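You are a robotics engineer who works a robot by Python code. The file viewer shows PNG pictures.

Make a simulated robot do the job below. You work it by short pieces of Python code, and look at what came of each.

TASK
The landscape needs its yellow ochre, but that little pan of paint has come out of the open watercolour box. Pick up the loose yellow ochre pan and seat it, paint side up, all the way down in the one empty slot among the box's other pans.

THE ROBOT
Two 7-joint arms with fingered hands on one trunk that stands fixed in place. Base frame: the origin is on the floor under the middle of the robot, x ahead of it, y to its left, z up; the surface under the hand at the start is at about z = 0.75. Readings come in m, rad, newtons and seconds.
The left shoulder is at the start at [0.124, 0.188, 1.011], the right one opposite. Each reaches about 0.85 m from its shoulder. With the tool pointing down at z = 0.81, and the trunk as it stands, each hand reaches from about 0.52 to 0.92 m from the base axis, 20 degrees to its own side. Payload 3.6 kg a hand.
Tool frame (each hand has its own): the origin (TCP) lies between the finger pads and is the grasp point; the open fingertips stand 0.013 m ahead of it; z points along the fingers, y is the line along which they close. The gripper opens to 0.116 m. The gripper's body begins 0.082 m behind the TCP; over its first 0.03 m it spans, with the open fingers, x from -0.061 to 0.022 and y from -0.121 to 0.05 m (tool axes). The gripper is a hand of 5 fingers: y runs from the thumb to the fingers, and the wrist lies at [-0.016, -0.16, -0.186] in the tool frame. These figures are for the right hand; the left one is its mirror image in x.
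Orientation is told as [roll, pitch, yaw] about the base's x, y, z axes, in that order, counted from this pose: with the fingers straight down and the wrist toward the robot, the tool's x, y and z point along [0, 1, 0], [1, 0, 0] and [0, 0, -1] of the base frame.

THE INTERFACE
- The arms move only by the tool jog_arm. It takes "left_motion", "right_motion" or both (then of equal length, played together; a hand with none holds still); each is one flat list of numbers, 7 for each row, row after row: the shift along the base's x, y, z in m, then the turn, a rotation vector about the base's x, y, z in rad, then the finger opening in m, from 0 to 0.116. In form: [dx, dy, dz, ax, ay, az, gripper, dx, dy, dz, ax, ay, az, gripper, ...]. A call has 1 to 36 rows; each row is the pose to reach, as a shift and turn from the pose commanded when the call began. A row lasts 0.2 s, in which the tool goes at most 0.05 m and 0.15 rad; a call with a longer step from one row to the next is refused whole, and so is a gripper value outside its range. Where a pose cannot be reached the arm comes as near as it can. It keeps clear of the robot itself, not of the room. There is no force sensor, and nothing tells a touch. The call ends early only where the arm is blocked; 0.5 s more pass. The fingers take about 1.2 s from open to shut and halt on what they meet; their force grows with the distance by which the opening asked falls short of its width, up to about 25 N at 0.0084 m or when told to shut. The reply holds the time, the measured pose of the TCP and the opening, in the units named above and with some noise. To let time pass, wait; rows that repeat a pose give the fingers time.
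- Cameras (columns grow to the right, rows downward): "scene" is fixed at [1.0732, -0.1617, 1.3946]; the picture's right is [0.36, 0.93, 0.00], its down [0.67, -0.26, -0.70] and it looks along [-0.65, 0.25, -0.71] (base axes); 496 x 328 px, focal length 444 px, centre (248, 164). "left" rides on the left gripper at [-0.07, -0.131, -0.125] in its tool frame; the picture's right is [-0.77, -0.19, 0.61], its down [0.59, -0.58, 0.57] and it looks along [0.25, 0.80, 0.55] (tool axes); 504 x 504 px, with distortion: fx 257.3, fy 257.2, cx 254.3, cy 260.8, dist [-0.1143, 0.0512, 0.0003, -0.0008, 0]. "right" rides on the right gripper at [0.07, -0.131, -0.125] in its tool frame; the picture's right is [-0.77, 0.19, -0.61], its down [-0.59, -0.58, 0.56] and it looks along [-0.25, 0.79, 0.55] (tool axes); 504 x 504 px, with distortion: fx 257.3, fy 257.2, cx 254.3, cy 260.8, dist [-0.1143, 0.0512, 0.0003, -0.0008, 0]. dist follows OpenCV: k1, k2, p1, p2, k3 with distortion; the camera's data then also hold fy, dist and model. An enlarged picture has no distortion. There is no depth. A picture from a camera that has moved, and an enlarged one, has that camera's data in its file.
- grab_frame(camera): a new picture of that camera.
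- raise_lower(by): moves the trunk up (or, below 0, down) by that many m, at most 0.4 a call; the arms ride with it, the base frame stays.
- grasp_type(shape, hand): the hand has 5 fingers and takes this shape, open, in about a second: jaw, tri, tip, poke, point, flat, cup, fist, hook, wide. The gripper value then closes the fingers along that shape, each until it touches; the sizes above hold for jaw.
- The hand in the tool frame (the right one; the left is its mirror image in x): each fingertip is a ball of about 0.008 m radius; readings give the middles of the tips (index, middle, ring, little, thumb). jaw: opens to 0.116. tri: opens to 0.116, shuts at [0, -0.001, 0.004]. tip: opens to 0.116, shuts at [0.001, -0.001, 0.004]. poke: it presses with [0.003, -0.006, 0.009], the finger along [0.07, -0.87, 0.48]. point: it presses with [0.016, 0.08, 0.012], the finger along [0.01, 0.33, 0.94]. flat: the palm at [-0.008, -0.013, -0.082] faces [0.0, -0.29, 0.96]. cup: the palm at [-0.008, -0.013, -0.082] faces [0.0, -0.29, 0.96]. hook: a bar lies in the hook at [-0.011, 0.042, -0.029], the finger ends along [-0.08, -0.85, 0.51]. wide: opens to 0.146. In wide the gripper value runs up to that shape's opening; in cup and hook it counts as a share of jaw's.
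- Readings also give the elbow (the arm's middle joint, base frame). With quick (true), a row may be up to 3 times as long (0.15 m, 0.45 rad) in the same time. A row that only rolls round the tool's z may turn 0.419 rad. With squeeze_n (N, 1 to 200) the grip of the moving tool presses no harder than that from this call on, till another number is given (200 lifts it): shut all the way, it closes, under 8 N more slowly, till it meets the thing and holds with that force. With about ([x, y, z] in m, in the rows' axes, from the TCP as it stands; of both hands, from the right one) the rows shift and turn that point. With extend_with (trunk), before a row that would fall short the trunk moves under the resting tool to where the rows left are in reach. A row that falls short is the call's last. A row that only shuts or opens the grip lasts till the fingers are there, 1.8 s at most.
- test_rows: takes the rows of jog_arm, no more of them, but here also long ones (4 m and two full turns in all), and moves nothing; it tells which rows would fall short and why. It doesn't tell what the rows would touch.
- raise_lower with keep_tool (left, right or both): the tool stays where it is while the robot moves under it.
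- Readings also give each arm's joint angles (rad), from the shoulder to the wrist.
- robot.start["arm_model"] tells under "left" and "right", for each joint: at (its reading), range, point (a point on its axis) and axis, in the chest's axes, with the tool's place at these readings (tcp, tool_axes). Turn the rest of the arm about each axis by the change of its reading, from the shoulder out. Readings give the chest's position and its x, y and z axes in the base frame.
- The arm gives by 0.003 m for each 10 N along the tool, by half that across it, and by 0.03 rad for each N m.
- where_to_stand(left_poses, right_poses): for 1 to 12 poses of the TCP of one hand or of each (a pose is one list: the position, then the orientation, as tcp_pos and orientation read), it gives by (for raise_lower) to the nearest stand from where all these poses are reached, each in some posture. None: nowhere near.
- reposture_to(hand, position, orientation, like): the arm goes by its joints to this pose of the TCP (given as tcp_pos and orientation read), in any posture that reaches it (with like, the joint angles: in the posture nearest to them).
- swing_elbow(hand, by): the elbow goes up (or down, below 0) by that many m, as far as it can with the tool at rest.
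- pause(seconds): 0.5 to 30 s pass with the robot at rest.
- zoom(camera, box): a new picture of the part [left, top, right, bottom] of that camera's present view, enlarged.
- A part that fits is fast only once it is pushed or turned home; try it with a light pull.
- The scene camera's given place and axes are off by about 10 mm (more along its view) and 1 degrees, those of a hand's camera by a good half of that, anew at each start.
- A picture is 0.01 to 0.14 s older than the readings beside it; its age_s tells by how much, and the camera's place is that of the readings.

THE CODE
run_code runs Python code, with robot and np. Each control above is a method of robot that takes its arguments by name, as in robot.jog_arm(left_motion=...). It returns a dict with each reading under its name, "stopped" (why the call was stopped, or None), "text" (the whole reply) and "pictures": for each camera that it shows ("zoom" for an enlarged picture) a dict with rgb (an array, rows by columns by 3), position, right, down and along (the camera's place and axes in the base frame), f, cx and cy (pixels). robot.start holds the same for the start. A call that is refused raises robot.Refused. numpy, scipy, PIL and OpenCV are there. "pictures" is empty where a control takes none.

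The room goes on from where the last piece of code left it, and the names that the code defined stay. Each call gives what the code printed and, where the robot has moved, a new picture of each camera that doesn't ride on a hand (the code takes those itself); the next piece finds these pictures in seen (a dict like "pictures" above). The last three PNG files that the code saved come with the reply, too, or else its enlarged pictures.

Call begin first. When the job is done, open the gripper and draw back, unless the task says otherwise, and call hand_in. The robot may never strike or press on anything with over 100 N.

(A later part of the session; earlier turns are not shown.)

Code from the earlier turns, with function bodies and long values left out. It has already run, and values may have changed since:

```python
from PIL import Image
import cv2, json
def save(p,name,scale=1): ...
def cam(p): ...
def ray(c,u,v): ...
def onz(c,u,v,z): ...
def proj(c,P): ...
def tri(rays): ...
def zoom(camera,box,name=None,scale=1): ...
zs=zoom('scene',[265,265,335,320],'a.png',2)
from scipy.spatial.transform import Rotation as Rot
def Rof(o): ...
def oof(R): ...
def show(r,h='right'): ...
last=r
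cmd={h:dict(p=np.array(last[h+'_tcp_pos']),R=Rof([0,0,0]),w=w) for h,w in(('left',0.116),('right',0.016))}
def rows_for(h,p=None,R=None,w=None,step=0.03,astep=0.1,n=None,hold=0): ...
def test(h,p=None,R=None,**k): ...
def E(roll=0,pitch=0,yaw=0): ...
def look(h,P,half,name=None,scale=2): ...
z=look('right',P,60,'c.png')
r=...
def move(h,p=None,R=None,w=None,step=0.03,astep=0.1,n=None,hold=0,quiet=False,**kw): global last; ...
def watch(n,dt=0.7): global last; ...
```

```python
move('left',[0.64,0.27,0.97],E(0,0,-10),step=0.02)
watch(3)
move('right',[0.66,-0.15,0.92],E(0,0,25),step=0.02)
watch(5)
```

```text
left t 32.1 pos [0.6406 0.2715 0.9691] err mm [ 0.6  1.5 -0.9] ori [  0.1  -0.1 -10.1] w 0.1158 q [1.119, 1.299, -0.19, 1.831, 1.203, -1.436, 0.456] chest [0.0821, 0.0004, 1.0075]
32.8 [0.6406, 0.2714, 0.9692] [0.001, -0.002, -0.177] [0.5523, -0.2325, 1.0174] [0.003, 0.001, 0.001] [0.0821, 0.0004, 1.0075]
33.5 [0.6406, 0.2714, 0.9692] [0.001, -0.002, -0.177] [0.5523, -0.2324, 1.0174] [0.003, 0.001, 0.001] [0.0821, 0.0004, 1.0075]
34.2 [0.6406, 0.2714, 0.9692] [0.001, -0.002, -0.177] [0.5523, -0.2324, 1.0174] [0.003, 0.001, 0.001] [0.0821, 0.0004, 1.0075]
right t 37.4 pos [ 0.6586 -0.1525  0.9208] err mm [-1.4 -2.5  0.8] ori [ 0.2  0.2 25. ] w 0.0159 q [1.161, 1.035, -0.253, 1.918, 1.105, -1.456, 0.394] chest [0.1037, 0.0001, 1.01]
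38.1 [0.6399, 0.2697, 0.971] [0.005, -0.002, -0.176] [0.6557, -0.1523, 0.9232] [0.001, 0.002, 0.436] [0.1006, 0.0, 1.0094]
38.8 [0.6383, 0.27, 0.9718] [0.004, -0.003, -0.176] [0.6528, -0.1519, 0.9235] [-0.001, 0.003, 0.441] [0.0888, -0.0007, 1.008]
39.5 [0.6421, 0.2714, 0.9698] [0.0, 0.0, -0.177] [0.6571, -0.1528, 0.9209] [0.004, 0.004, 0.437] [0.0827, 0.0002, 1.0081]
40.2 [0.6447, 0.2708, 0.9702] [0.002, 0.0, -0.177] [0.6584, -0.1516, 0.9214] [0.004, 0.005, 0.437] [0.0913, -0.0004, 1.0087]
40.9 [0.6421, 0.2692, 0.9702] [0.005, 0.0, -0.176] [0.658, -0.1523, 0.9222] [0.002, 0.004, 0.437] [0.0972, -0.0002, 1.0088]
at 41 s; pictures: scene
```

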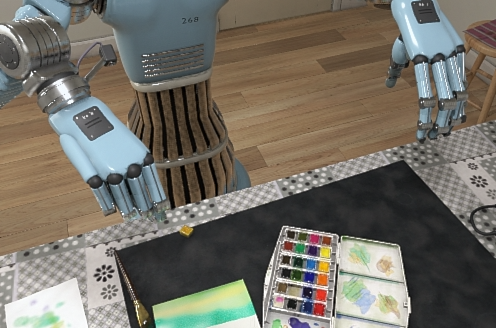

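```python
def watch(n,dt=0.7,h='right'):
    global last
    for i in range(n):
        r=last=robot.pause(seconds=dt);print(r['time_s'],'L',r['left_tcp_pos'],'R',r['right_tcp_pos'],r['right_orientation'],'ch',r['chest position'],'q',r[h+'_joint angles'])
watch(12)
```

```text
41.6 L [0.6412, 0.271, 0.9711] R [0.6556, -0.1524, 0.9223] [0.002, 0.002, 0.437] ch [0.0958, -0.0001, 1.0086] q [1.168, 1.026, -0.262, 1.895, 1.103, -1.452, 0.384]
42.3 L [0.6395, 0.2699, 0.971] R [0.6561, -0.151, 0.9223] [0.002, 0.002, 0.437] ch [0.0889, 0.0, 1.0085] q [1.175, 1.016, -0.272, 1.868, 1.1, -1.445, 0.368]
43.0 L [0.6408, 0.2708, 0.97] R [0.6575, -0.1526, 0.9227] [0.004, 0.002, 0.437] ch [0.0852, 0.0015, 1.0074] q [1.178, 1.009, -0.279, 1.848, 1.096, -1.438, 0.36]
43.7 L [0.6429, 0.2702, 0.9696] R [0.6585, -0.1521, 0.9207] [0.004, 0.004, 0.437] ch [0.0877, 0.0002, 1.0082] q [1.176, 1.011, -0.278, 1.855, 1.098, -1.44, 0.361]
44.4 L [0.6417, 0.2702, 0.9702] R [0.6586, -0.152, 0.9212] [0.002, 0.004, 0.437] ch [0.0926, -0.0001, 1.0087] q [1.173, 1.019, -0.269, 1.876, 1.1, -1.447, 0.374]
45.1 L [0.6409, 0.2703, 0.9694] R [0.6563, -0.1535, 0.9223] [0.002, 0.004, 0.437] ch [0.0943, 0.0001, 1.0087] q [1.169, 1.023, -0.265, 1.887, 1.101, -1.449, 0.379]
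45.8 L [0.6399, 0.2693, 0.9703] R [0.6565, -0.1522, 0.9227] [0.002, 0.002, 0.437] ch [0.0922, 0.0001, 1.0092] q [1.171, 1.021, -0.269, 1.88, 1.101, -1.447, 0.375]
46.5 L [0.6398, 0.2692, 0.97] R [0.6567, -0.1523, 0.9226] [0.002, 0.002, 0.437] ch [0.0881, -0.0005, 1.0079] q [1.176, 1.014, -0.274, 1.864, 1.1, -1.443, 0.367]
47.2 L [0.6417, 0.2702, 0.9694] R [0.657, -0.1514, 0.923] [0.004, 0.004, 0.437] ch [0.0875, -0.0005, 1.0083] q [1.176, 1.012, -0.276, 1.859, 1.098, -1.442, 0.363]
47.9 L [0.6413, 0.271, 0.97] R [0.6575, -0.1513, 0.9229] [0.002, 0.004, 0.437] ch [0.0899, 0.0008, 1.0084] q [1.175, 1.016, -0.274, 1.866, 1.1, -1.443, 0.368]
48.6 L [0.6412, 0.271, 0.9702] R [0.6573, -0.1513, 0.9231] [0.002, 0.004, 0.437] ch [0.0925, 0.0008, 1.0074] q [1.173, 1.019, -0.269, 1.876, 1.1, -1.447, 0.374]
49.3 L [0.6411, 0.2699, 0.9704] R [0.6567, -0.1514, 0.9233] [0.002, 0.004, 0.437] ch [0.0925, 0.0008, 1.0074] q [1.171, 1.021, -0.269, 1.878, 1.101, -1.447, 0.375]
at 49 s; pictures: scene
```

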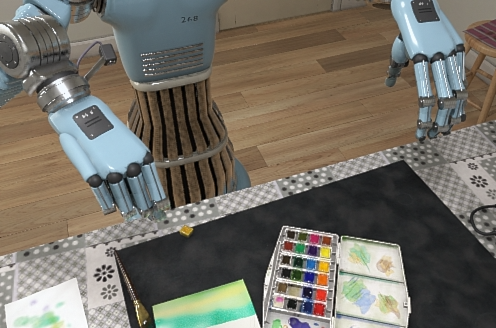

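```python
print(robot.where_to_stand(right_poses=[[0.775,0.037,0.765,0,0,1.01],[0.6,-0.09,0.76,0,0,-0.9]])['text'])
move('right',[0.76,0.0,0.90],E(0,0,58),n=30)
watch(12)
```

```text
by: -0.2
right t 57.2 pos [ 0.7659 -0.0025  0.8963] err mm [ 5.9 -2.5 -3.7] ori [ 0.6  0.5 58.4] w 0.0159 q [1.431, 0.752, -0.37, 1.653, 1.29, -1.408, -0.098] chest [0.2148, 0.0004, 1.0082]
57.9 L [0.6318, 0.271, 0.9748] R [0.7478, 0.0038, 0.9089] [-0.005, -0.002, 1.024] ch [0.2092, 0.0001, 1.0083] q [1.428, 0.756, -0.363, 1.723, 1.283, -1.422, -0.047]
58.6 L [0.6494, 0.2717, 0.9672] R [0.763, -0.0032, 0.8973] [0.009, 0.008, 1.02] ch [0.215, 0.0002, 1.0084] q [1.428, 0.752, -0.37, 1.667, 1.288, -1.41, -0.089]
59.3 L [0.6335, 0.2699, 0.9749] R [0.7491, 0.0027, 0.906] [0.003, -0.003, 1.026] ch [0.2104, -0.0, 1.0091] q [1.424, 0.756, -0.36, 1.717, 1.288, -1.421, -0.052]
60.0 L [0.6494, 0.2729, 0.9678] R [0.7655, -0.0029, 0.8961] [0.009, 0.01, 1.015] ch [0.2193, 0.0007, 1.0077] q [1.424, 0.757, -0.365, 1.686, 1.283, -1.417, -0.072]
60.7 L [0.6378, 0.2692, 0.972] R [0.7519, 0.0028, 0.9068] [0.001, 0.001, 1.029] ch [0.213, 0.0001, 1.0075] q [1.429, 0.754, -0.363, 1.709, 1.288, -1.424, -0.059]
61.4 L [0.6424, 0.2714, 0.9698] R [0.7582, -0.0009, 0.9009] [0.004, 0.009, 1.02] ch [0.2178, 0.0017, 1.0074] q [1.426, 0.759, -0.361, 1.71, 1.285, -1.426, -0.058]
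62.1 L [0.6432, 0.2709, 0.9691] R [0.7591, -0.0005, 0.9012] [0.008, 0.005, 1.021] ch [0.2177, 0.0018, 1.0074] q [1.426, 0.756, -0.361, 1.698, 1.29, -1.421, -0.068]
62.8 L [0.64, 0.2709, 0.9723] R [0.755, 0.0, 0.9033] [0.004, 0.005, 1.024] ch [0.2155, 0.0002, 1.0078] q [1.426, 0.756, -0.361, 1.712, 1.286, -1.424, -0.056]
63.5 L [0.6407, 0.2702, 0.9715] R [0.7571, -0.0003, 0.9019] [0.004, 0.007, 1.023] ch [0.2166, 0.0003, 1.0079] q [1.424, 0.757, -0.36, 1.709, 1.286, -1.424, -0.059]
64.2 L [0.6436, 0.2708, 0.9716] R [0.7576, 0.0002, 0.9014] [0.007, 0.005, 1.024] ch [0.2169, 0.0003, 1.0079] q [1.426, 0.757, -0.36, 1.705, 1.288, -1.422, -0.061]
64.9 L [0.6411, 0.2704, 0.9724] R [0.7557, -0.0003, 0.903] [0.004, 0.004, 1.021] ch [0.2163, 0.0007, 1.0067] q [1.424, 0.757, -0.36, 1.709, 1.286, -1.424, -0.059]
65.6 L [0.6414, 0.2704, 0.9723] R [0.756, -0.0005, 0.9028] [0.004, 0.005, 1.021] ch [0.2166, 0.0007, 1.0067] q [1.424, 0.757, -0.36, 1.709, 1.286, -1.424, -0.059]
at 66 s; pictures: scene
```

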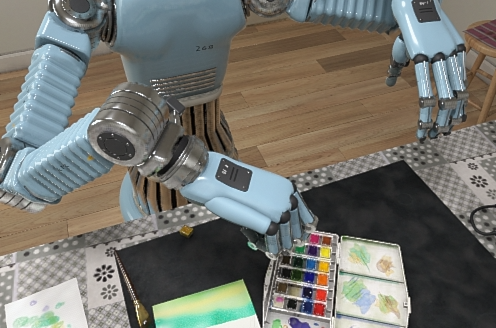

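```python
SLOT=np.array([0.7746,0.0373,0.757]);PAN=np.array([0.599,-0.091,0.757])
views=[]
def snap(h,P,half,name,scale=2):
    z=look(h,P,half,name,scale)
    v=dict(h=h,c=cam(z),rgb=np.array(z['rgb']),state={k:last[k] for k in last if k not in('pictures','text')})
    views.append(v);print('view',len(views)-1,h,'pos',v['c']['position'],'f',v['c']['f'])
    return v
f=robot.grab_frame(camera='right')['pictures']['right'];save(f,'a.png',2)
snap('right',SLOT,42,'b.png');snap('left',SLOT,42,'c.png');
```

```text
view 0 right pos [ 0.6285 -0.0752  1.029 ] f 1462.5
view 1 left pos [0.5018 0.2234 1.097 ] f 1374.9
at 66 s; pictures: a.png, b.png, c.png
```

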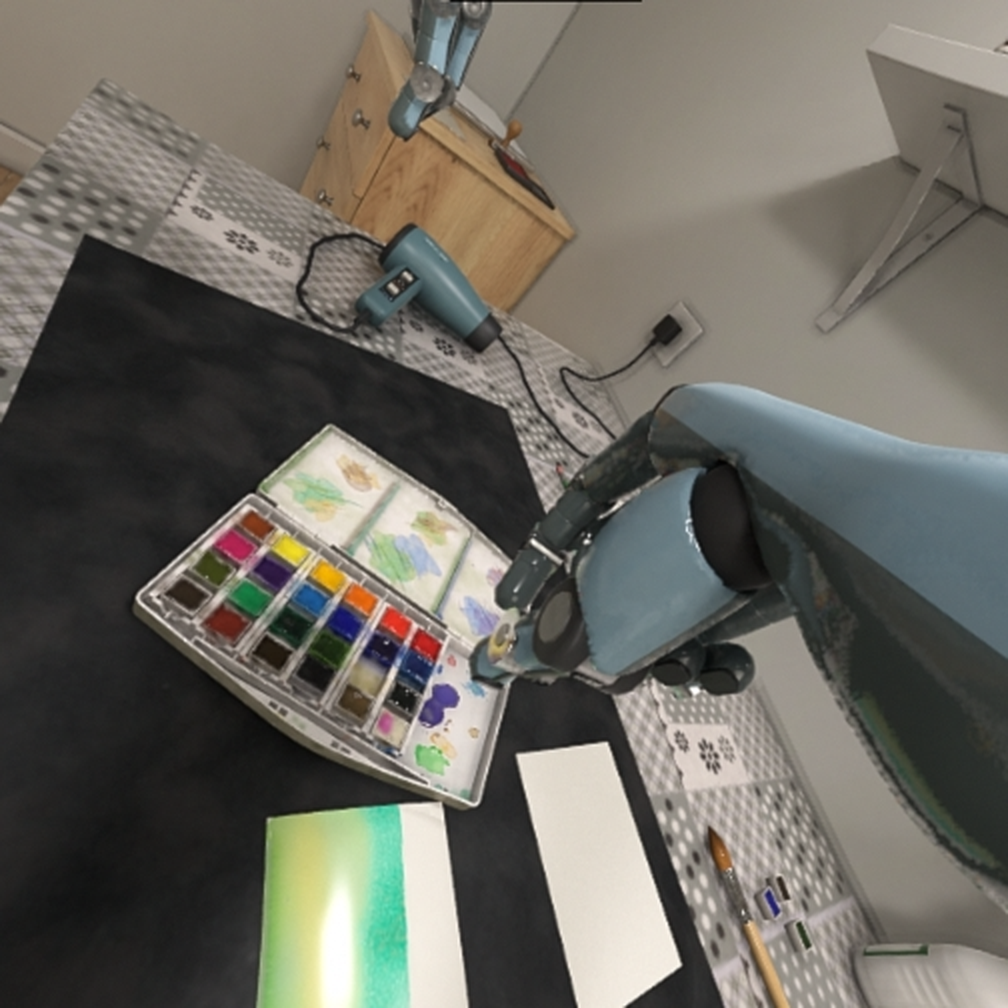

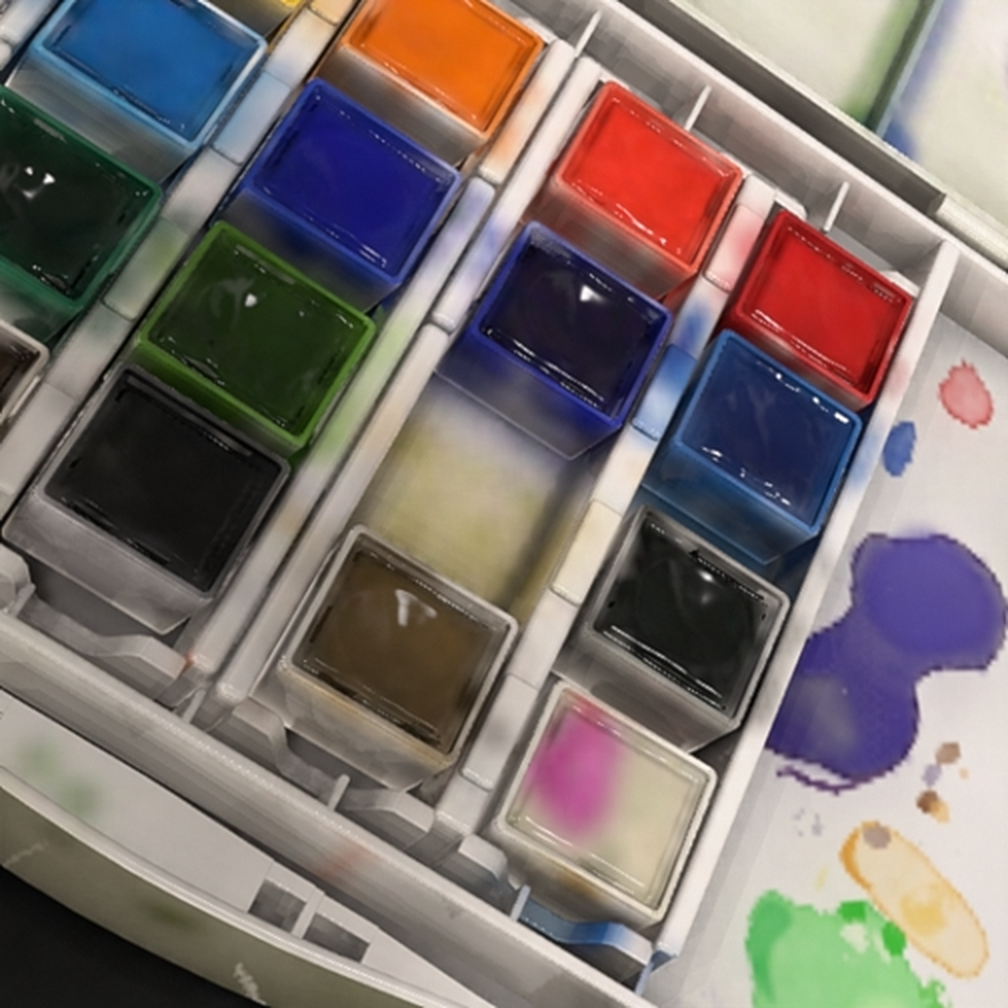

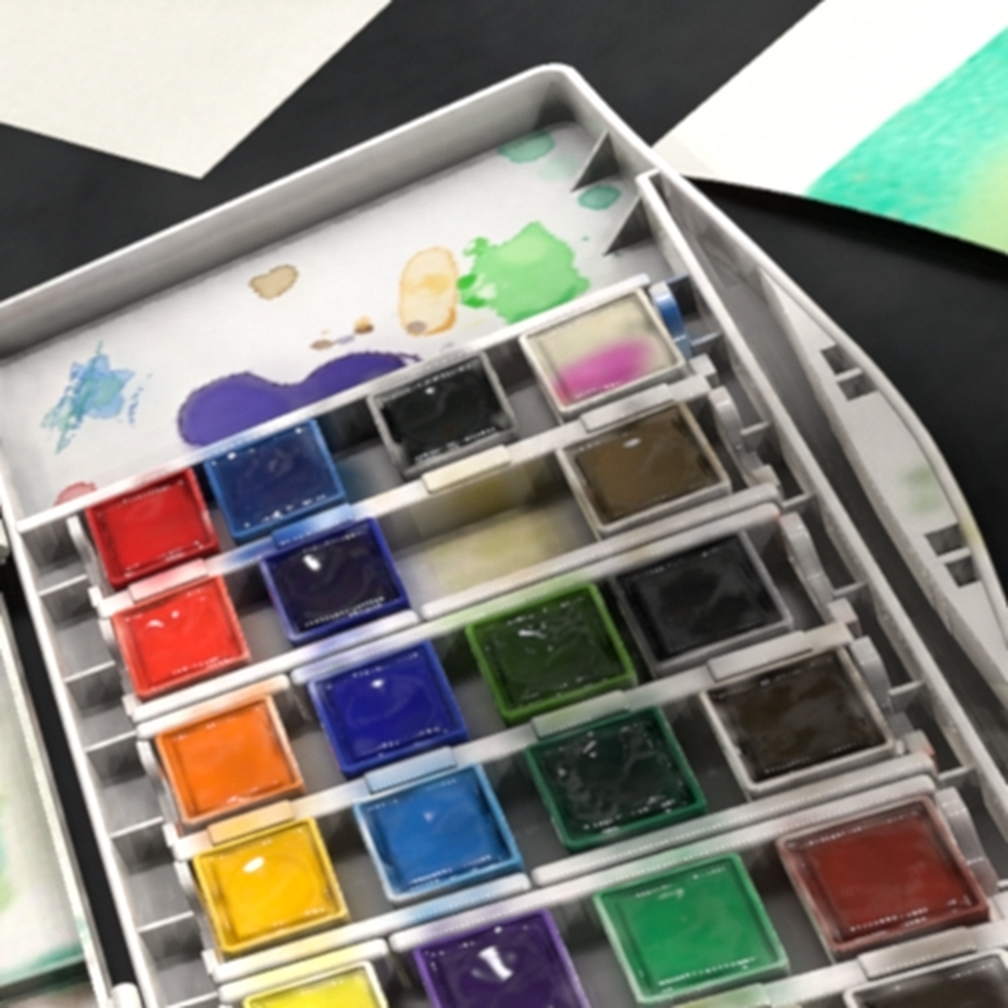

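```python
def settle(h='right',maxn=20,tol=0.0006,dt=0.6,verbose=False):
    global last
    hist=[]
    for i in range(maxn):
        last=robot.pause(seconds=dt);hist.append(last[h+'_tcp_pos'])
        if verbose: print(last['time_s'],hist[-1],last['chest position'])
        if len(hist)>=4 and np.ptp(np.array(hist[-4:]),axis=0).max()<=tol: break
    print('settle',h,'n',i+1,'pos',hist[-1],'ori',np.round(np.degrees(last[h+'_orientation']),2),'ptp',np.ptp(np.array(hist[-4:]),axis=0),'cmd',cmd[h]['p'],'chest',last['chest position'])
    return np.array(hist[-1])
move('right',[0.80,0.025,0.83],E(0,0,58),n=15)
settle(verbose=True)
snap('right',SLOT,42,'a.png');
```

```text
right t 69.9 pos [0.7993 0.0238 0.8295] err mm [-0.7 -1.2 -0.5] ori [ 0.2 -0.2 59.1] w 0.0159 q [1.37, 0.632, -0.41, 1.513, 1.189, -1.29, -0.234] chest [0.2177, -0.0003, 1.0077]
70.5 [0.7997, 0.0231, 0.8305] [0.2173, -0.0002, 1.0077]
71.1 [0.7999, 0.0231, 0.8304] [0.2175, -0.0002, 1.0077]
71.7 [0.7998, 0.0231, 0.8304] [0.2175, -0.0002, 1.0077]
72.3 [0.7998, 0.0231, 0.8304] [0.2175, -0.0002, 1.0077]
settle right n 4 pos [0.7998, 0.0231, 0.8304] ori [ 0.23 -0.29 59.24] ptp [0.0002 0.     0.0001] cmd [0.8   0.025 0.83 ] chest [0.2175, -0.0002, 1.0077]
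view 2 right pos [ 0.6729 -0.0539  0.9554] f 1466.9
at 72 s; pictures: scene, a.png
```

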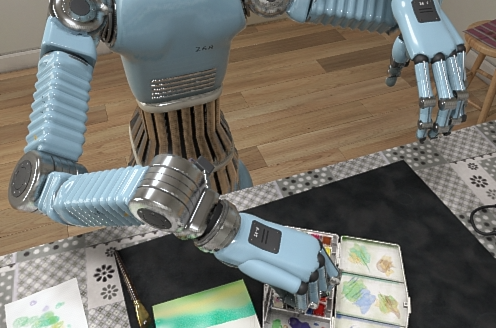

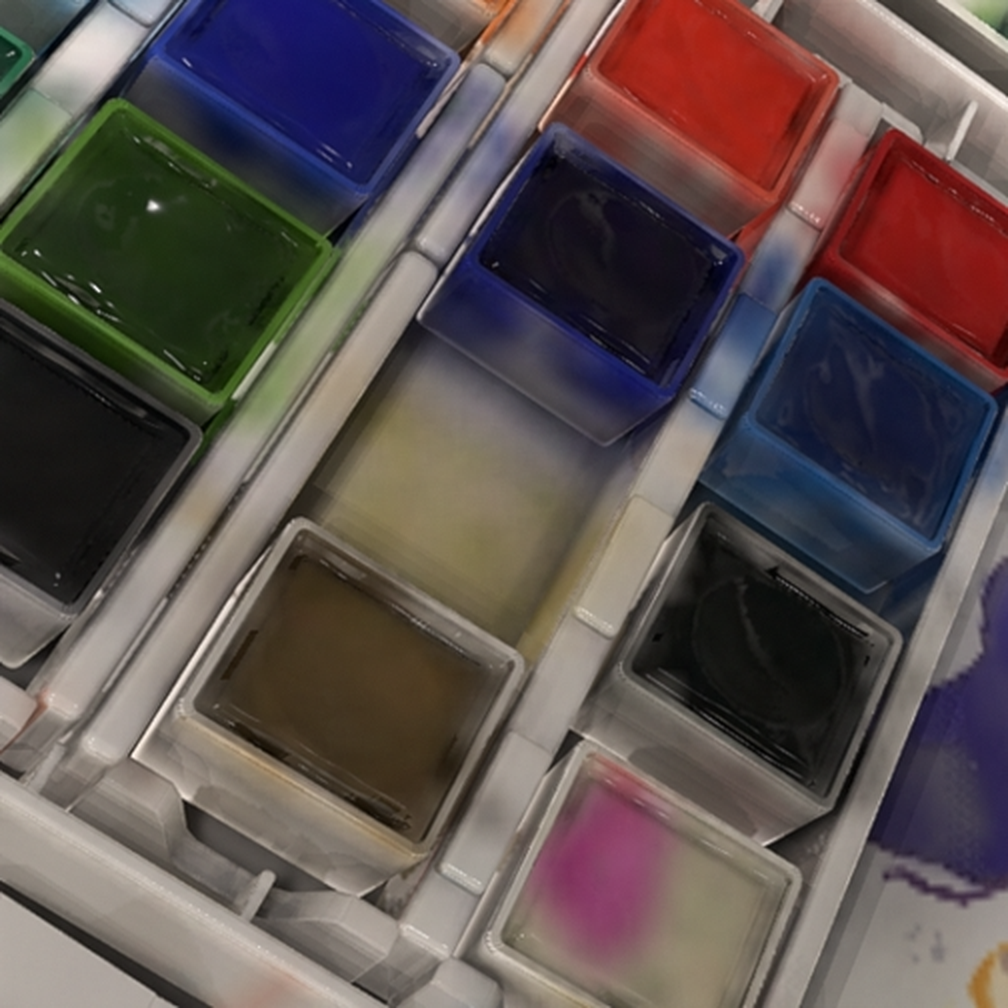

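```python
move('right',[0.83,0.03,0.835],E(0,0,20),n=15)
settle()
snap('right',SLOT,42,'a.png');
move('right',[0.82,0.10,0.835],E(0,0,40),n=15)
settle()
snap('right',SLOT,42,'b.png');
```

```text
right t 76.5 pos [0.8295 0.029  0.8357] err mm [-0.5 -1.   0.7] ori [-0.1  0.5 20.3] w 0.0159 q [1.463, 0.592, -0.62, 1.646, 0.623, -1.408, 0.651] chest [0.2172, 0.0009, 1.0085]
settle right n 4 pos [0.8292, 0.0286, 0.8357] ori [-0.06  0.52 20.28] ptp [0.0003 0.0005 0.    ] cmd [0.83  0.03  0.835] chest [0.2172, 0.0009, 1.0084]
view 3 right pos [0.6835 0.0497 0.9608] f 1399.8
right t 82.3 pos [0.8212 0.1    0.8338] err mm [ 1.2  0.  -1.2] ori [ 0.2  0.7 41.1] w 0.0159 q [1.487, 0.447, -0.536, 1.48, 0.789, -1.304, 0.237] chest [0.218, 0.0006, 1.0082]
settle right n 4 pos [0.8196, 0.0988, 0.8355] ori [ 0.23  0.74 41.02] ptp [0.0003 0.0002 0.0002] cmd [0.82  0.1   0.835] chest [0.2174, 0.0012, 1.0074]
view 4 right pos [0.6766 0.0664 0.9637] f 1374.9
at 85 s; pictures: scene, a.png, b.png
```

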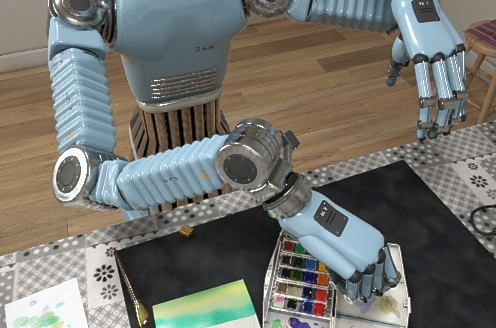

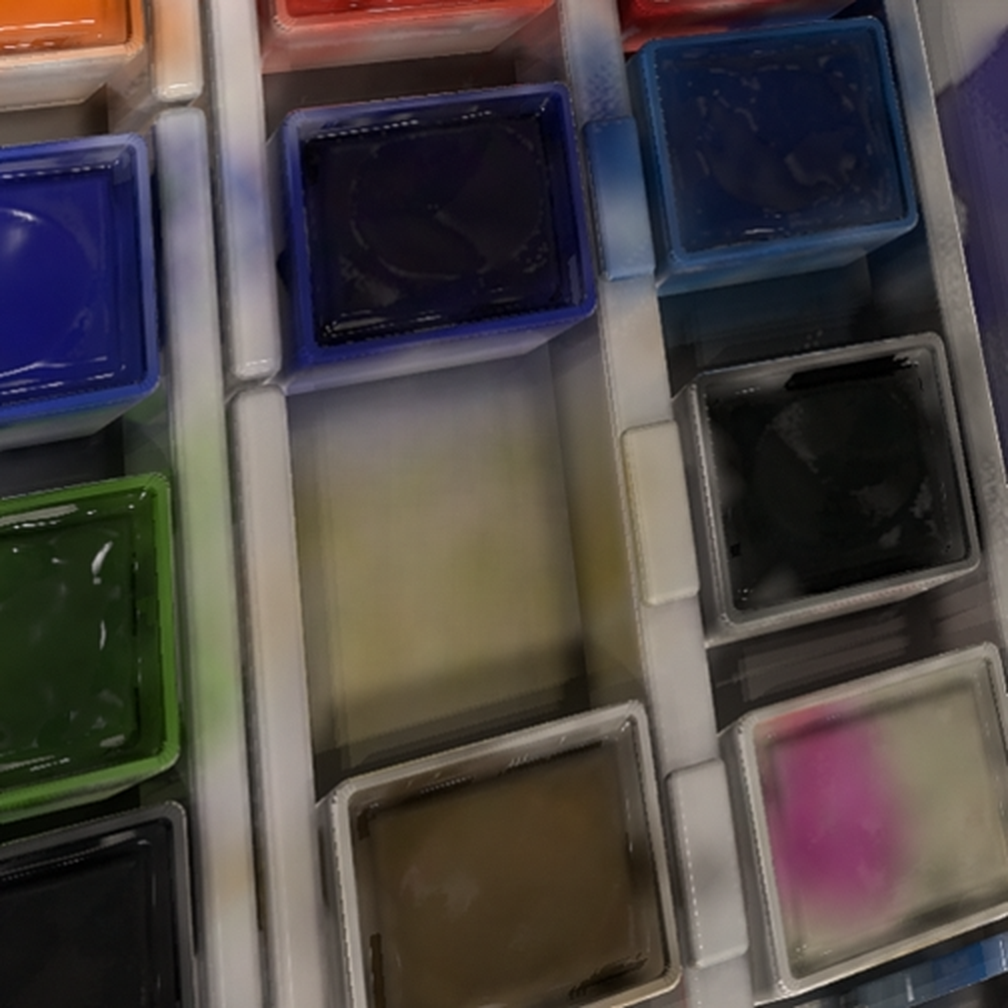

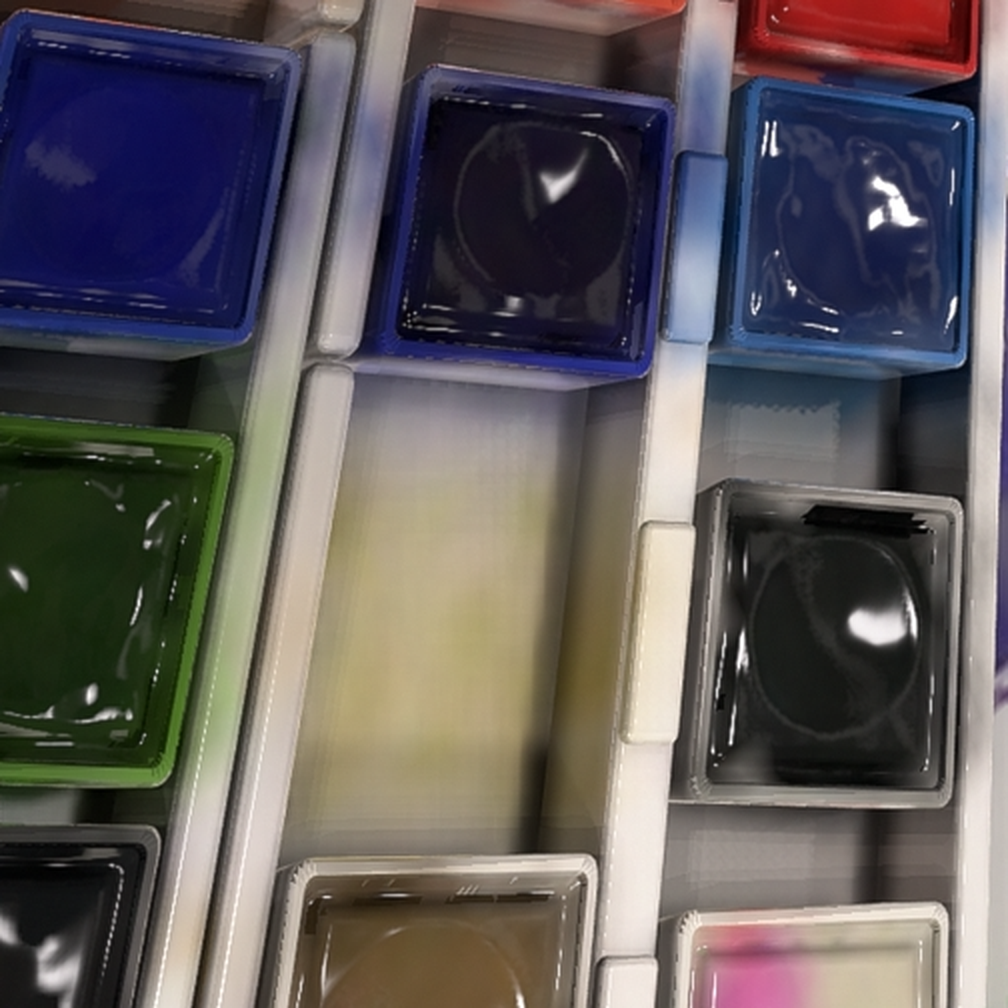

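```python
from scipy.optimize import least_squares
obs={0:dict(navy_mp=(532,221),navy_pp=(673,312),navy_pm=(617,432),navy_mm=(468,336),brown_mp=(358,524),brown_pp=(520,620),brown_pm=(451,765),brown_mm=(284,664),green_mp=(218,219),green_pp=(379,318),green_pm=(303,448),black_mp=(643,503),black_pp=(791,597),black_pm=(737,730),black_mm=(580,635),tab_mp=(594,501),tab_pp=(617,514),tab_pm=(577,603),tab_mm=(551,589),navyb_pm=(572,458),railend=(449,331)),
2:dict(navy_mp=(555,121),navy_pp=(746,248),navy_pm=(672,399),navy_mm=(466,264),brown_mp=(298,515),brown_pp=(526,659),brown_pm=(424,858),brown_mm=(177,708),green_mp=(116,96),green_pp=(336,243),green_pm=(224,413),black_mp=(708,499),black_pp=(905,636),black_pm=(832,813),black_mm=(615,670),tab_mp=(634,495),tab_pp=(672,516),tab_pm=(610,637),tab_mm=(573,616),navyb_pm=(605,446),railend=(439,266)),
3:dict(navy_mp=(284,112),navy_pp=(566,82),navy_pm=(598,314),navy_mm=(298,367),brown_mp=(330,788),brown_pp=(642,699),brown_pm=(683,985),green_pp=(168,472),green_pm=(180,765),black_mp=(690,376),black_pp=(941,331),black_pm=(980,568),black_mm=(725,629),tab_mp=(621,429),tab_pp=(677,420),tab_pm=(698,596),tab_mm=(643,606),navyb_pm=(548,342),railend=(284,386)),
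4:dict(navy_mp=(422,63),navy_pp=(677,97),navy_pm=(651,378),navy_mm=(382,354),brown_mp=(297,857),brown_pp=(598,854),green_pp=(235,433),green_pm=(170,786),black_mp=(718,478),black_pp=(964,496),black_pm=(950,807),black_mm=(689,799),tab_mp=(640,521),tab_pp=(695,522),tab_pm=(675,743),tab_mm=(621,743),navyb_pm=(588,388),railend=(354,367))}
def adj(c,d):
    "camera c perturbed by d (3 shift, 3 rot) in its own axes"
    M=np.array([c['right'],c['down'],c['along']]).T
    U,_,Vt=np.linalg.svd(M);M=U@Vt
    M2=M@Rot.from_rotvec(d[3:]).as_matrix()
    o=dict(c);o['position']=c['position']+M@d[:3];o['right'],o['down'],o['along']=M2.T
    return o
def px(uv): return (np.array(uv,float)+0.5)/2-0.5
def BA(obs,sig_p=0.0008,sig_r=0.004,verbose=True):
    names=sorted({n for o in obs.values() for n in o}); vs=sorted(obs)
    hs=['right','left','scene']
    P0=[]
    for n in names:
        rr=[ray(views[v]['c'],*px(obs[v][n])) for v in vs if n in obs[v]]
        P0.append(tri(rr)[0] if len(rr)>1 else onz(views[[v for v in vs if n in obs[v]][0]]['c'],*px([obs[v][n] for v in vs if n in obs[v]][0]),0.76))
    x0=np.r_[np.zeros(18),np.zeros(6*len(vs)),np.ravel(P0)]
    def unpack(x):
        m={h:x[6*i:6*i+6] for i,h in enumerate(hs)};d={v:x[18+6*i:24+6*i] for i,v in enumerate(vs)}
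        P=dict(zip(names,x[18+6*len(vs):].reshape(-1,3)))
        C={v:adj(views[v]['c'],m[views[v]['h']]+d[v]) for v in vs}
        return m,d,P,C
    def res(x):
        m,d,P,C=unpack(x);r=[]
        for v in vs:
            for n,uv in obs[v].items(): r+=list((proj(C[v],P[n])-px(uv))/1.0)
        for h in hs: r+=list(m[h]/(np.r_[[0.004]*3,[0.007]*3]*(2 if h=='scene' else 1)))
        for v in vs: r+=list(d[v]/(np.r_[[sig_p]*3,[sig_r]*3]*(0.05 if views[v]['h']=='scene' else 1)))
        return np.array(r)
    s=least_squares(res,x0,x_scale=0.001,loss='soft_l1',f_scale=2)
    m,d,P,C=unpack(s.x)
    if verbose:
        for h in hs: print(h,'mount',m[h])
        for v in vs: print(v,'d',d[v],'rms',np.sqrt(np.mean([np.sum((proj(C[v],P[n])-px(uv))**2) for n,uv in obs[v].items()])).round(2))
    return m,d,P,C
m,d,P,C=BA(obs)
bdir=(P['navy_pp']+P['navy_pm']+P['navy_mp']+P['navy_mm']-P['brown_pp']-P['brown_pm']-P['brown_mp']-P['brown_mm']);bdir[2]=0;bdir/=np.linalg.norm(bdir)
adir=np.array([bdir[1],-bdir[0],0]);print('b yaw',np.degrees(np.arctan2(bdir[1],bdir[0])))
O=(P['navy_pm']+P['navy_mm']+P['brown_pp']+P['brown_mp'])/4;print('O',O)
for n in P: q=P[n]-O;print(n,np.round([q@adir*1000,q@bdir*1000,q[2]*1000],2))
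```

```text
right mount [ 0.0011 -0.002   0.0035  0.0016  0.0015 -0.0054]
left mount [ 0.  0. -0.  0.  0. -0.]
scene mount [-0.  0. -0.  0.  0.  0.]
0 d [ 0.     -0.0002 -0.0002  0.002   0.0019 -0.0013] rms 1.37
2 d [-0.0002 -0.0001  0.     -0.      0.0009  0.0011] rms 1.66
3 d [ 0.0004 -0.0001 -0.0002 -0.003  -0.001  -0.0008] rms 1.42
4 d [-0.0002  0.0004  0.0005  0.0015 -0.0013 -0.0007] rms 0.87
b yaw 57.17360218955416
O [0.7698 0.0378 0.7697]
black_mm [15.22 -8.88 -0.2 ]
black_mp [15.41  7.01 -0.44]
black_pm [33.98 -8.96 -0.05]
black_pp [34.26  7.07 -0.42]
brown_mm [ -9.86 -30.71   5.93]
brown_mp [ -9.31 -11.86  -0.46]
brown_pm [  9.48 -27.41   0.25]
brown_pp [  9.3  -11.54  -0.18]
green_mp [-36.28   7.84  -1.22]
green_pm [-17.5   -8.92   0.17]
green_pp [-17.72   6.89   0.62]
navy_mm [-9.27 11.63  0.11]
navy_mp [-9.3  27.73 -0.4 ]
navy_pm [ 9.27 11.77  0.53]
navy_pp [ 8.92 27.62  0.57]
navyb_pm [ 9.31 12.47 -8.61]
railend [-10.62  10.85  -0.35]
tab_mm [10.84 -6.24 -1.46]
tab_mp [10.72  4.66 -1.52]
tab_pm [13.98 -6.36 -0.68]
tab_pp [13.95  4.53 -0.61]
at 85 s; pictures: none, as the robot has not moved
```

```python
move('right',[0.79,0.02,0.86],E(0,0,57),n=12)
test('left',[0.64,0.215,0.84],E(0,0,-22))
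move('left',[0.64,0.215,0.84],E(0,0,-22),n=12)
settle('left');settle('right')
f=robot.grab_frame(camera='left')['pictures']['left'];save(f,'a.png',2)
snap('left',last['right_tcp_pos'],42,'b.png');snap('left',O,42,'c.png');
print(last['right_fingertips'])
```

```text
right t 88.0 pos [0.7896 0.0171 0.8604] err mm [-0.4 -2.9  0.4] ori [ 0.4  0.1 57.8] w 0.0159 q [1.396, 0.658, -0.387, 1.58, 1.192, -1.353, -0.15] chest [0.2173, 0.0004, 1.007]
every row is in reach
left fingertips at the last pose, as now bent (base frame): [[0.697, 0.183, 0.835], [0.704, 0.2, 0.835], [0.711, 0.217, 0.84], [0.717, 0.232, 0.86], [0.577, 0.241, 0.836]]
left t 91.2 pos [0.6404 0.2138 0.8405] err mm [ 0.4 -1.2  0.5] ori [  0.2   0.5 -21.8] w 0.1158 q [0.517, 1.225, 0.237, 2.398, 1.129, -1.333, 0.501] chest [0.2168, 0.0008, 1.0069]
settle left n 4 pos [0.6399, 0.2139, 0.84] ori [  0.06   0.34 -21.83] ptp [0.     0.0001 0.0001] cmd [0.64  0.215 0.84 ] chest [0.2167, 0.0008, 1.007]
settle right n 4 pos [0.7877, 0.0176, 0.8606] ori [ 0.52  0.   58.04] ptp [0. 0. 0.] cmd [0.79 0.02 0.86] chest [0.2167, 0.0008, 1.007]
view 5 left pos [0.493  0.1985 0.967 ] f 1401.2
view 6 left pos [0.493  0.1985 0.967 ] f 1462.5
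[[-0.0005, 0.017, 0.0052], [-0.0098, -0.0206, -0.0407], [-0.0261, -0.026, -0.0512], [-0.0368, -0.0284, -0.0607], [-0.0007, -0.017, 0.0037]]
at 96 s; pictures: scene, a.png, b.png, c.png
```

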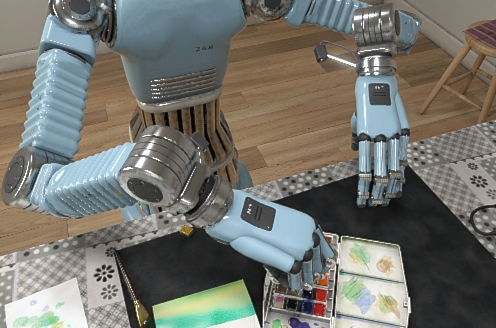

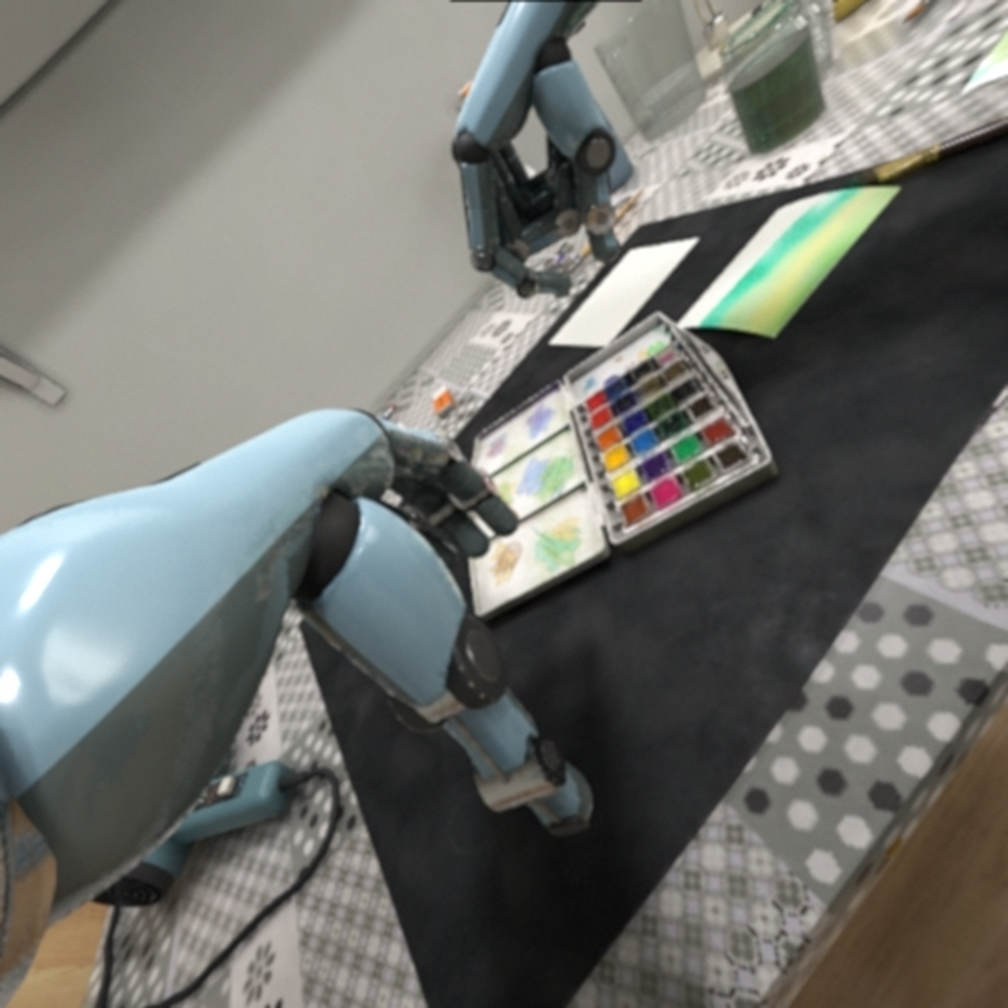

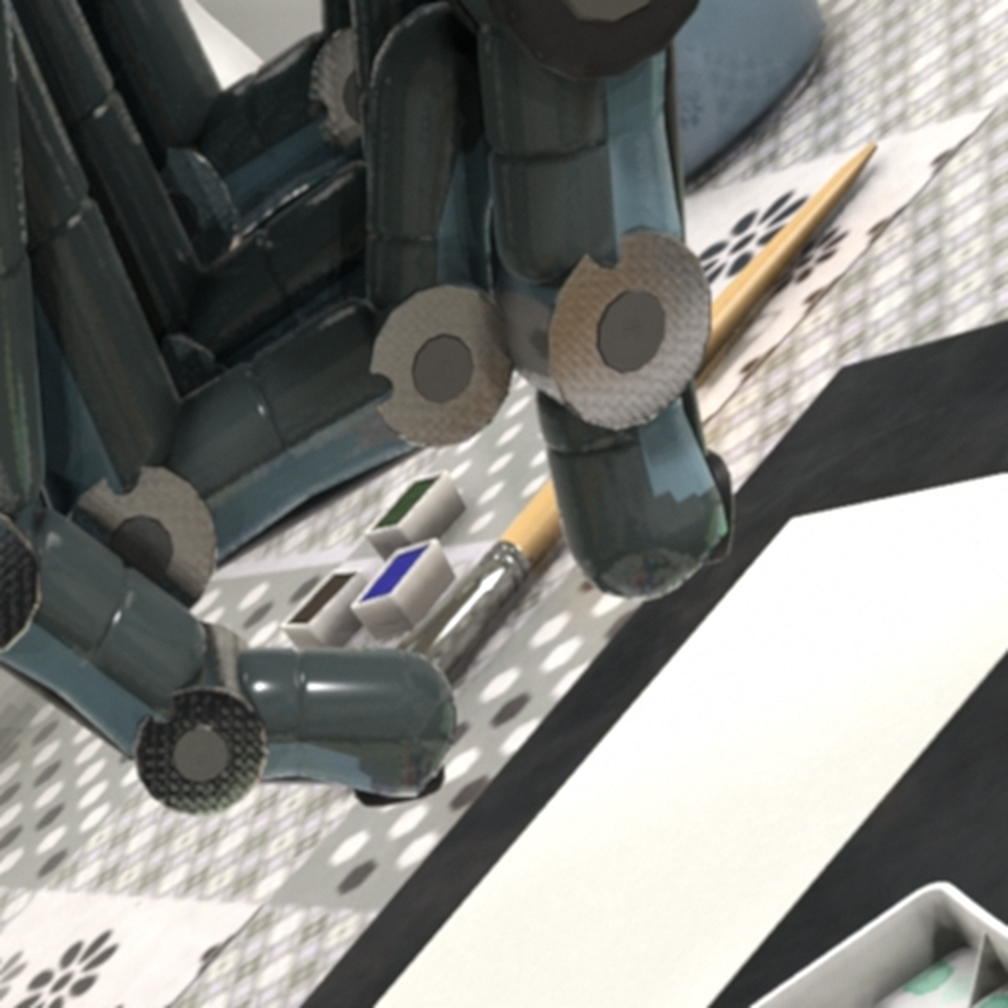

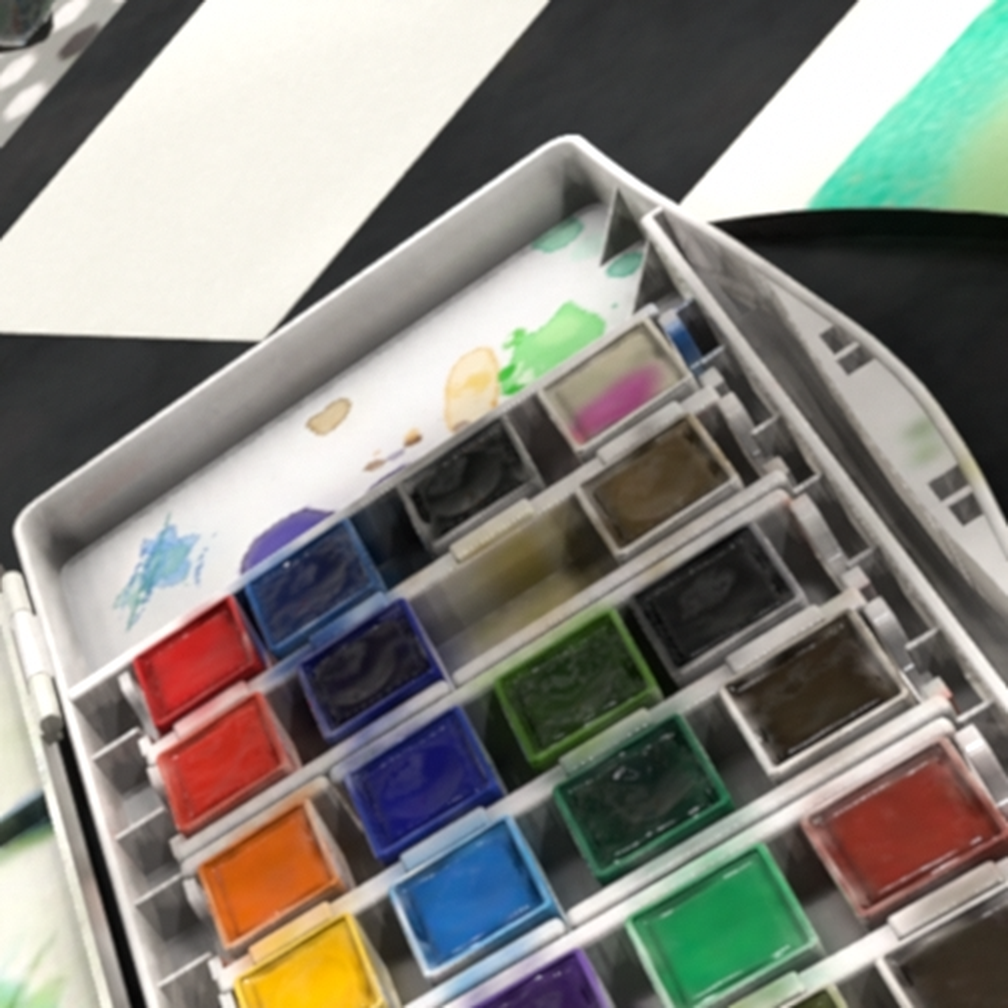

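```python
views.append(dict(h='scene',c=cam(zs),rgb=np.array(zs['rgb'])));iv=len(views)-1
obs[6]=dict(navy_pp=(298,668),navy_pm=(406,595),navy_mm=(446,672),navy_mp=(334,744),brown_pp=(576,489),brown_pm=(694,412),brown_mm=(740,481),brown_mp=(617,560),green_pp=(493,686),green_pm=(616,604),green_mp=(536,770),black_pp=(397,486),black_pm=(503,417),black_mm=(541,481),black_mp=(433,553),tab_pp=(448,548),tab_pm=(526,497),tab_mm=(534,512),tab_mp=(457,563))
obs[1]=dict(navy_pp=(258,558),navy_pm=(376,514),navy_mm=(410,598),navy_mp=(292,645),brown_pp=(555,450),brown_pm=(681,401),brown_mm=(731,484),brown_mp=(602,533),green_pp=(463,627),green_pm=(592,579),green_mp=(505,725),black_pp=(366,397),black_pm=(482,352),black_mm=(519,428),black_mp=(402,474),tab_pp=(421,477),tab_pm=(504,445),tab_mm=(513,463),tab_mp=(429,494))
obs[iv]=dict(brown_mm=(238,196),brown_mp=(358,210),brown_pp=(339,344),brown_pm=(219,326),navy_mm=(537,250),navy_mp=(657,266),navy_pp=(642,404),navy_pm=(520,386),green_mp=(528,60),green_pp=(511,194),green_pm=(391,176),black_mm=(352,398),black_mp=(473,413),black_pp=(456,546),black_pm=(331,529),tab_mm=(376,364),tab_mp=(460,376),tab_pp=(457,402),tab_pm=(373,390),railend=(535,248))
def frame(P):
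    b=(P['navy_pp']+P['navy_pm']+P['navy_mp']+P['navy_mm']-P['brown_pp']-P['brown_pm']-P['brown_mp']-P['brown_mm']);b[2]=0;b/=np.linalg.norm(b)
    a=np.array([b[1],-b[0],0]);O=(P['navy_pm']+P['navy_mm']+P['brown_pp']+P['brown_mp'])/4
    return O,a,b
m,d,P,C=BA(obs)
O,adir,bdir=frame(P);print('O',O,np.degrees(np.arctan2(bdir[1],bdir[0])))
for n in P: q=P[n]-O;print(n,np.round([q@adir*1000,q@bdir*1000,q[2]*1000],2))
def rectify(v,c,org,ex,ey,half=0.03,N=900):
    g=(np.arange(N)-N/2+0.5)*2*half/N
    X,Y=np.meshgrid(g,g);W=org+X[...,None]*ex+Y[...,None]*ey-c['position']
    z=W@c['along'];u=c['f']*(W@c['right'])/z+c['cx'];w=c['f']*(W@c['down'])/z+c['cy']
    return cv2.remap(np.ascontiguousarray(v['rgb'].astype(np.uint8)),u.astype(np.float32),w.astype(np.float32),cv2.INTER_CUBIC)
st=views[5]['state'];Tp=np.array(st['right_tcp_pos']);TR=Rof(st['right_orientation'])
c5=adj(views[5]['c'],m['left']+d[6])
im=rectify(views[5],c5,Tp,-TR[:,1],TR[:,2],0.045,900).copy()
for t in (st['right_fingertips'][0],st['right_fingertips'][4]): cv2.circle(im,(int(450-t[1]*1e4),int(450+t[2]*1e4)),80,(255,0,0),1)
for k in range(0,900,50): cv2.line(im,(k,445),(k,455),(255,255,0),1);cv2.line(im,(445,k),(455,k),(255,255,0),1)
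Image.fromarray(im).save('a.png')
```

```text
right mount [-0.0019  0.0014  0.0068  0.0026  0.0006 -0.0083]
left mount [-0.0034 -0.0024 -0.0053  0.0035  0.0039  0.0048]
scene mount [ 0.0078 -0.0048  0.0109  0.0005 -0.0088 -0.0084]
0 d [-0.     -0.0002 -0.0003  0.002   0.0022 -0.0015] rms 1.55
1 d [ 0.     -0.0002 -0.0001  0.0018  0.0013 -0.001 ] rms 0.83
2 d [-0.     -0.     -0.0001  0.001   0.0002  0.0004] rms 1.97
3 d [ 0.0002 -0.0001  0.     -0.0026 -0.0006 -0.0006] rms 1.51
4 d [-0.0002  0.0004  0.0006  0.0004 -0.0015 -0.0007] rms 1.01
6 d [-0.0002  0.0001 -0.0001 -0.0007 -0.0001  0.0026] rms 1.21
7 d [ 0. -0.  0.  0. -0. -0.] rms 2.19
O [0.7701 0.0374 0.7647] 57.62629015123505
black_mm [15.32 -8.87 -0.47]
black_mp [15.23  6.75 -0.07]
black_pm [34.   -8.97 -0.37]
black_pp [33.94  6.75  0.  ]
brown_mm [ -9.14 -27.44  -0.09]
brown_mp [ -9.46 -11.84  -0.12]
brown_pm [  9.47 -27.22  -0.24]
brown_pp [  9.19 -11.56  -0.15]
green_mp [-36.32   7.26  -0.24]
green_pm [-17.41  -8.77   0.  ]
green_pp [-17.45   7.17  -0.03]
navy_mm [-9.21 11.64  0.08]
navy_mp [-9.35 27.44  0.09]
navy_pm [ 9.48 11.76  0.18]
navy_pp [ 9.14 27.56  0.35]
navyb_pm [ 9.32 12.35 -8.49]
railend [-10.41  11.    -0.73]
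tab_mm [10.62 -6.38 -1.03]
tab_mp [10.45  4.41 -0.88]
tab_pm [13.94 -6.4  -0.63]
tab_pp [13.87  4.41 -0.4 ]
at 96 s; pictures: a.png
```

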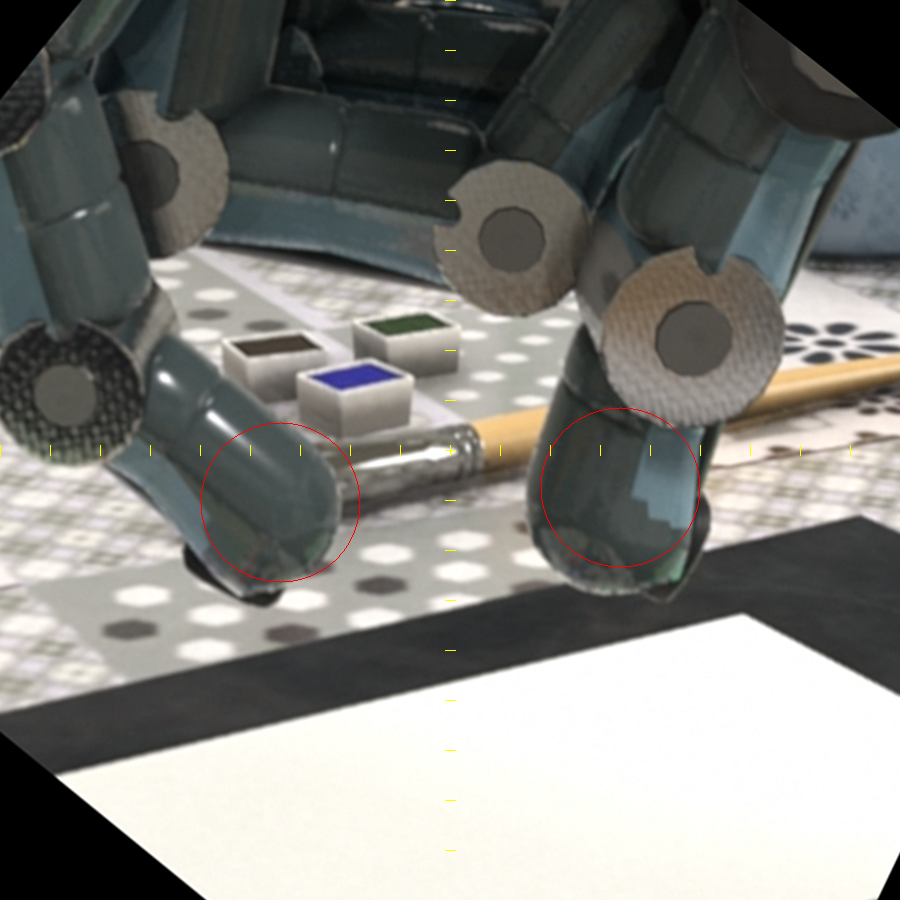

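```python
def grid(im,half,N,step=0.005):
    im=im.copy();s=N/2/half
    for k in np.arange(-half,half+1e-9,step):
        x=int(round(N/2+k*s));cv2.line(im,(x,N//2-4),(x,N//2+4),(255,0,0),1);cv2.line(im,(N//2-4,x),(N//2+4,x),(255,0,0),1)
    return im
ez=np.array([0,0,1.])
ims=[grid(rectify(views[v],C[v],O-0.001*ez,adir,-bdir,0.025,500),0.025,500) for v in (2,3,4,iv)]
Image.fromarray(np.vstack([np.hstack(ims[:2]),np.hstack(ims[2:])])).save('a.png')
ims=[grid(rectify(views[v],C[v],O-0.009*ez,adir,-bdir,0.025,500),0.025,500) for v in (2,3,4,iv)]
Image.fromarray(np.vstack([np.hstack(ims[:2]),np.hstack(ims[2:])])).save('b.png')
```

```text
at 96 s; pictures: a.png, b.png
```

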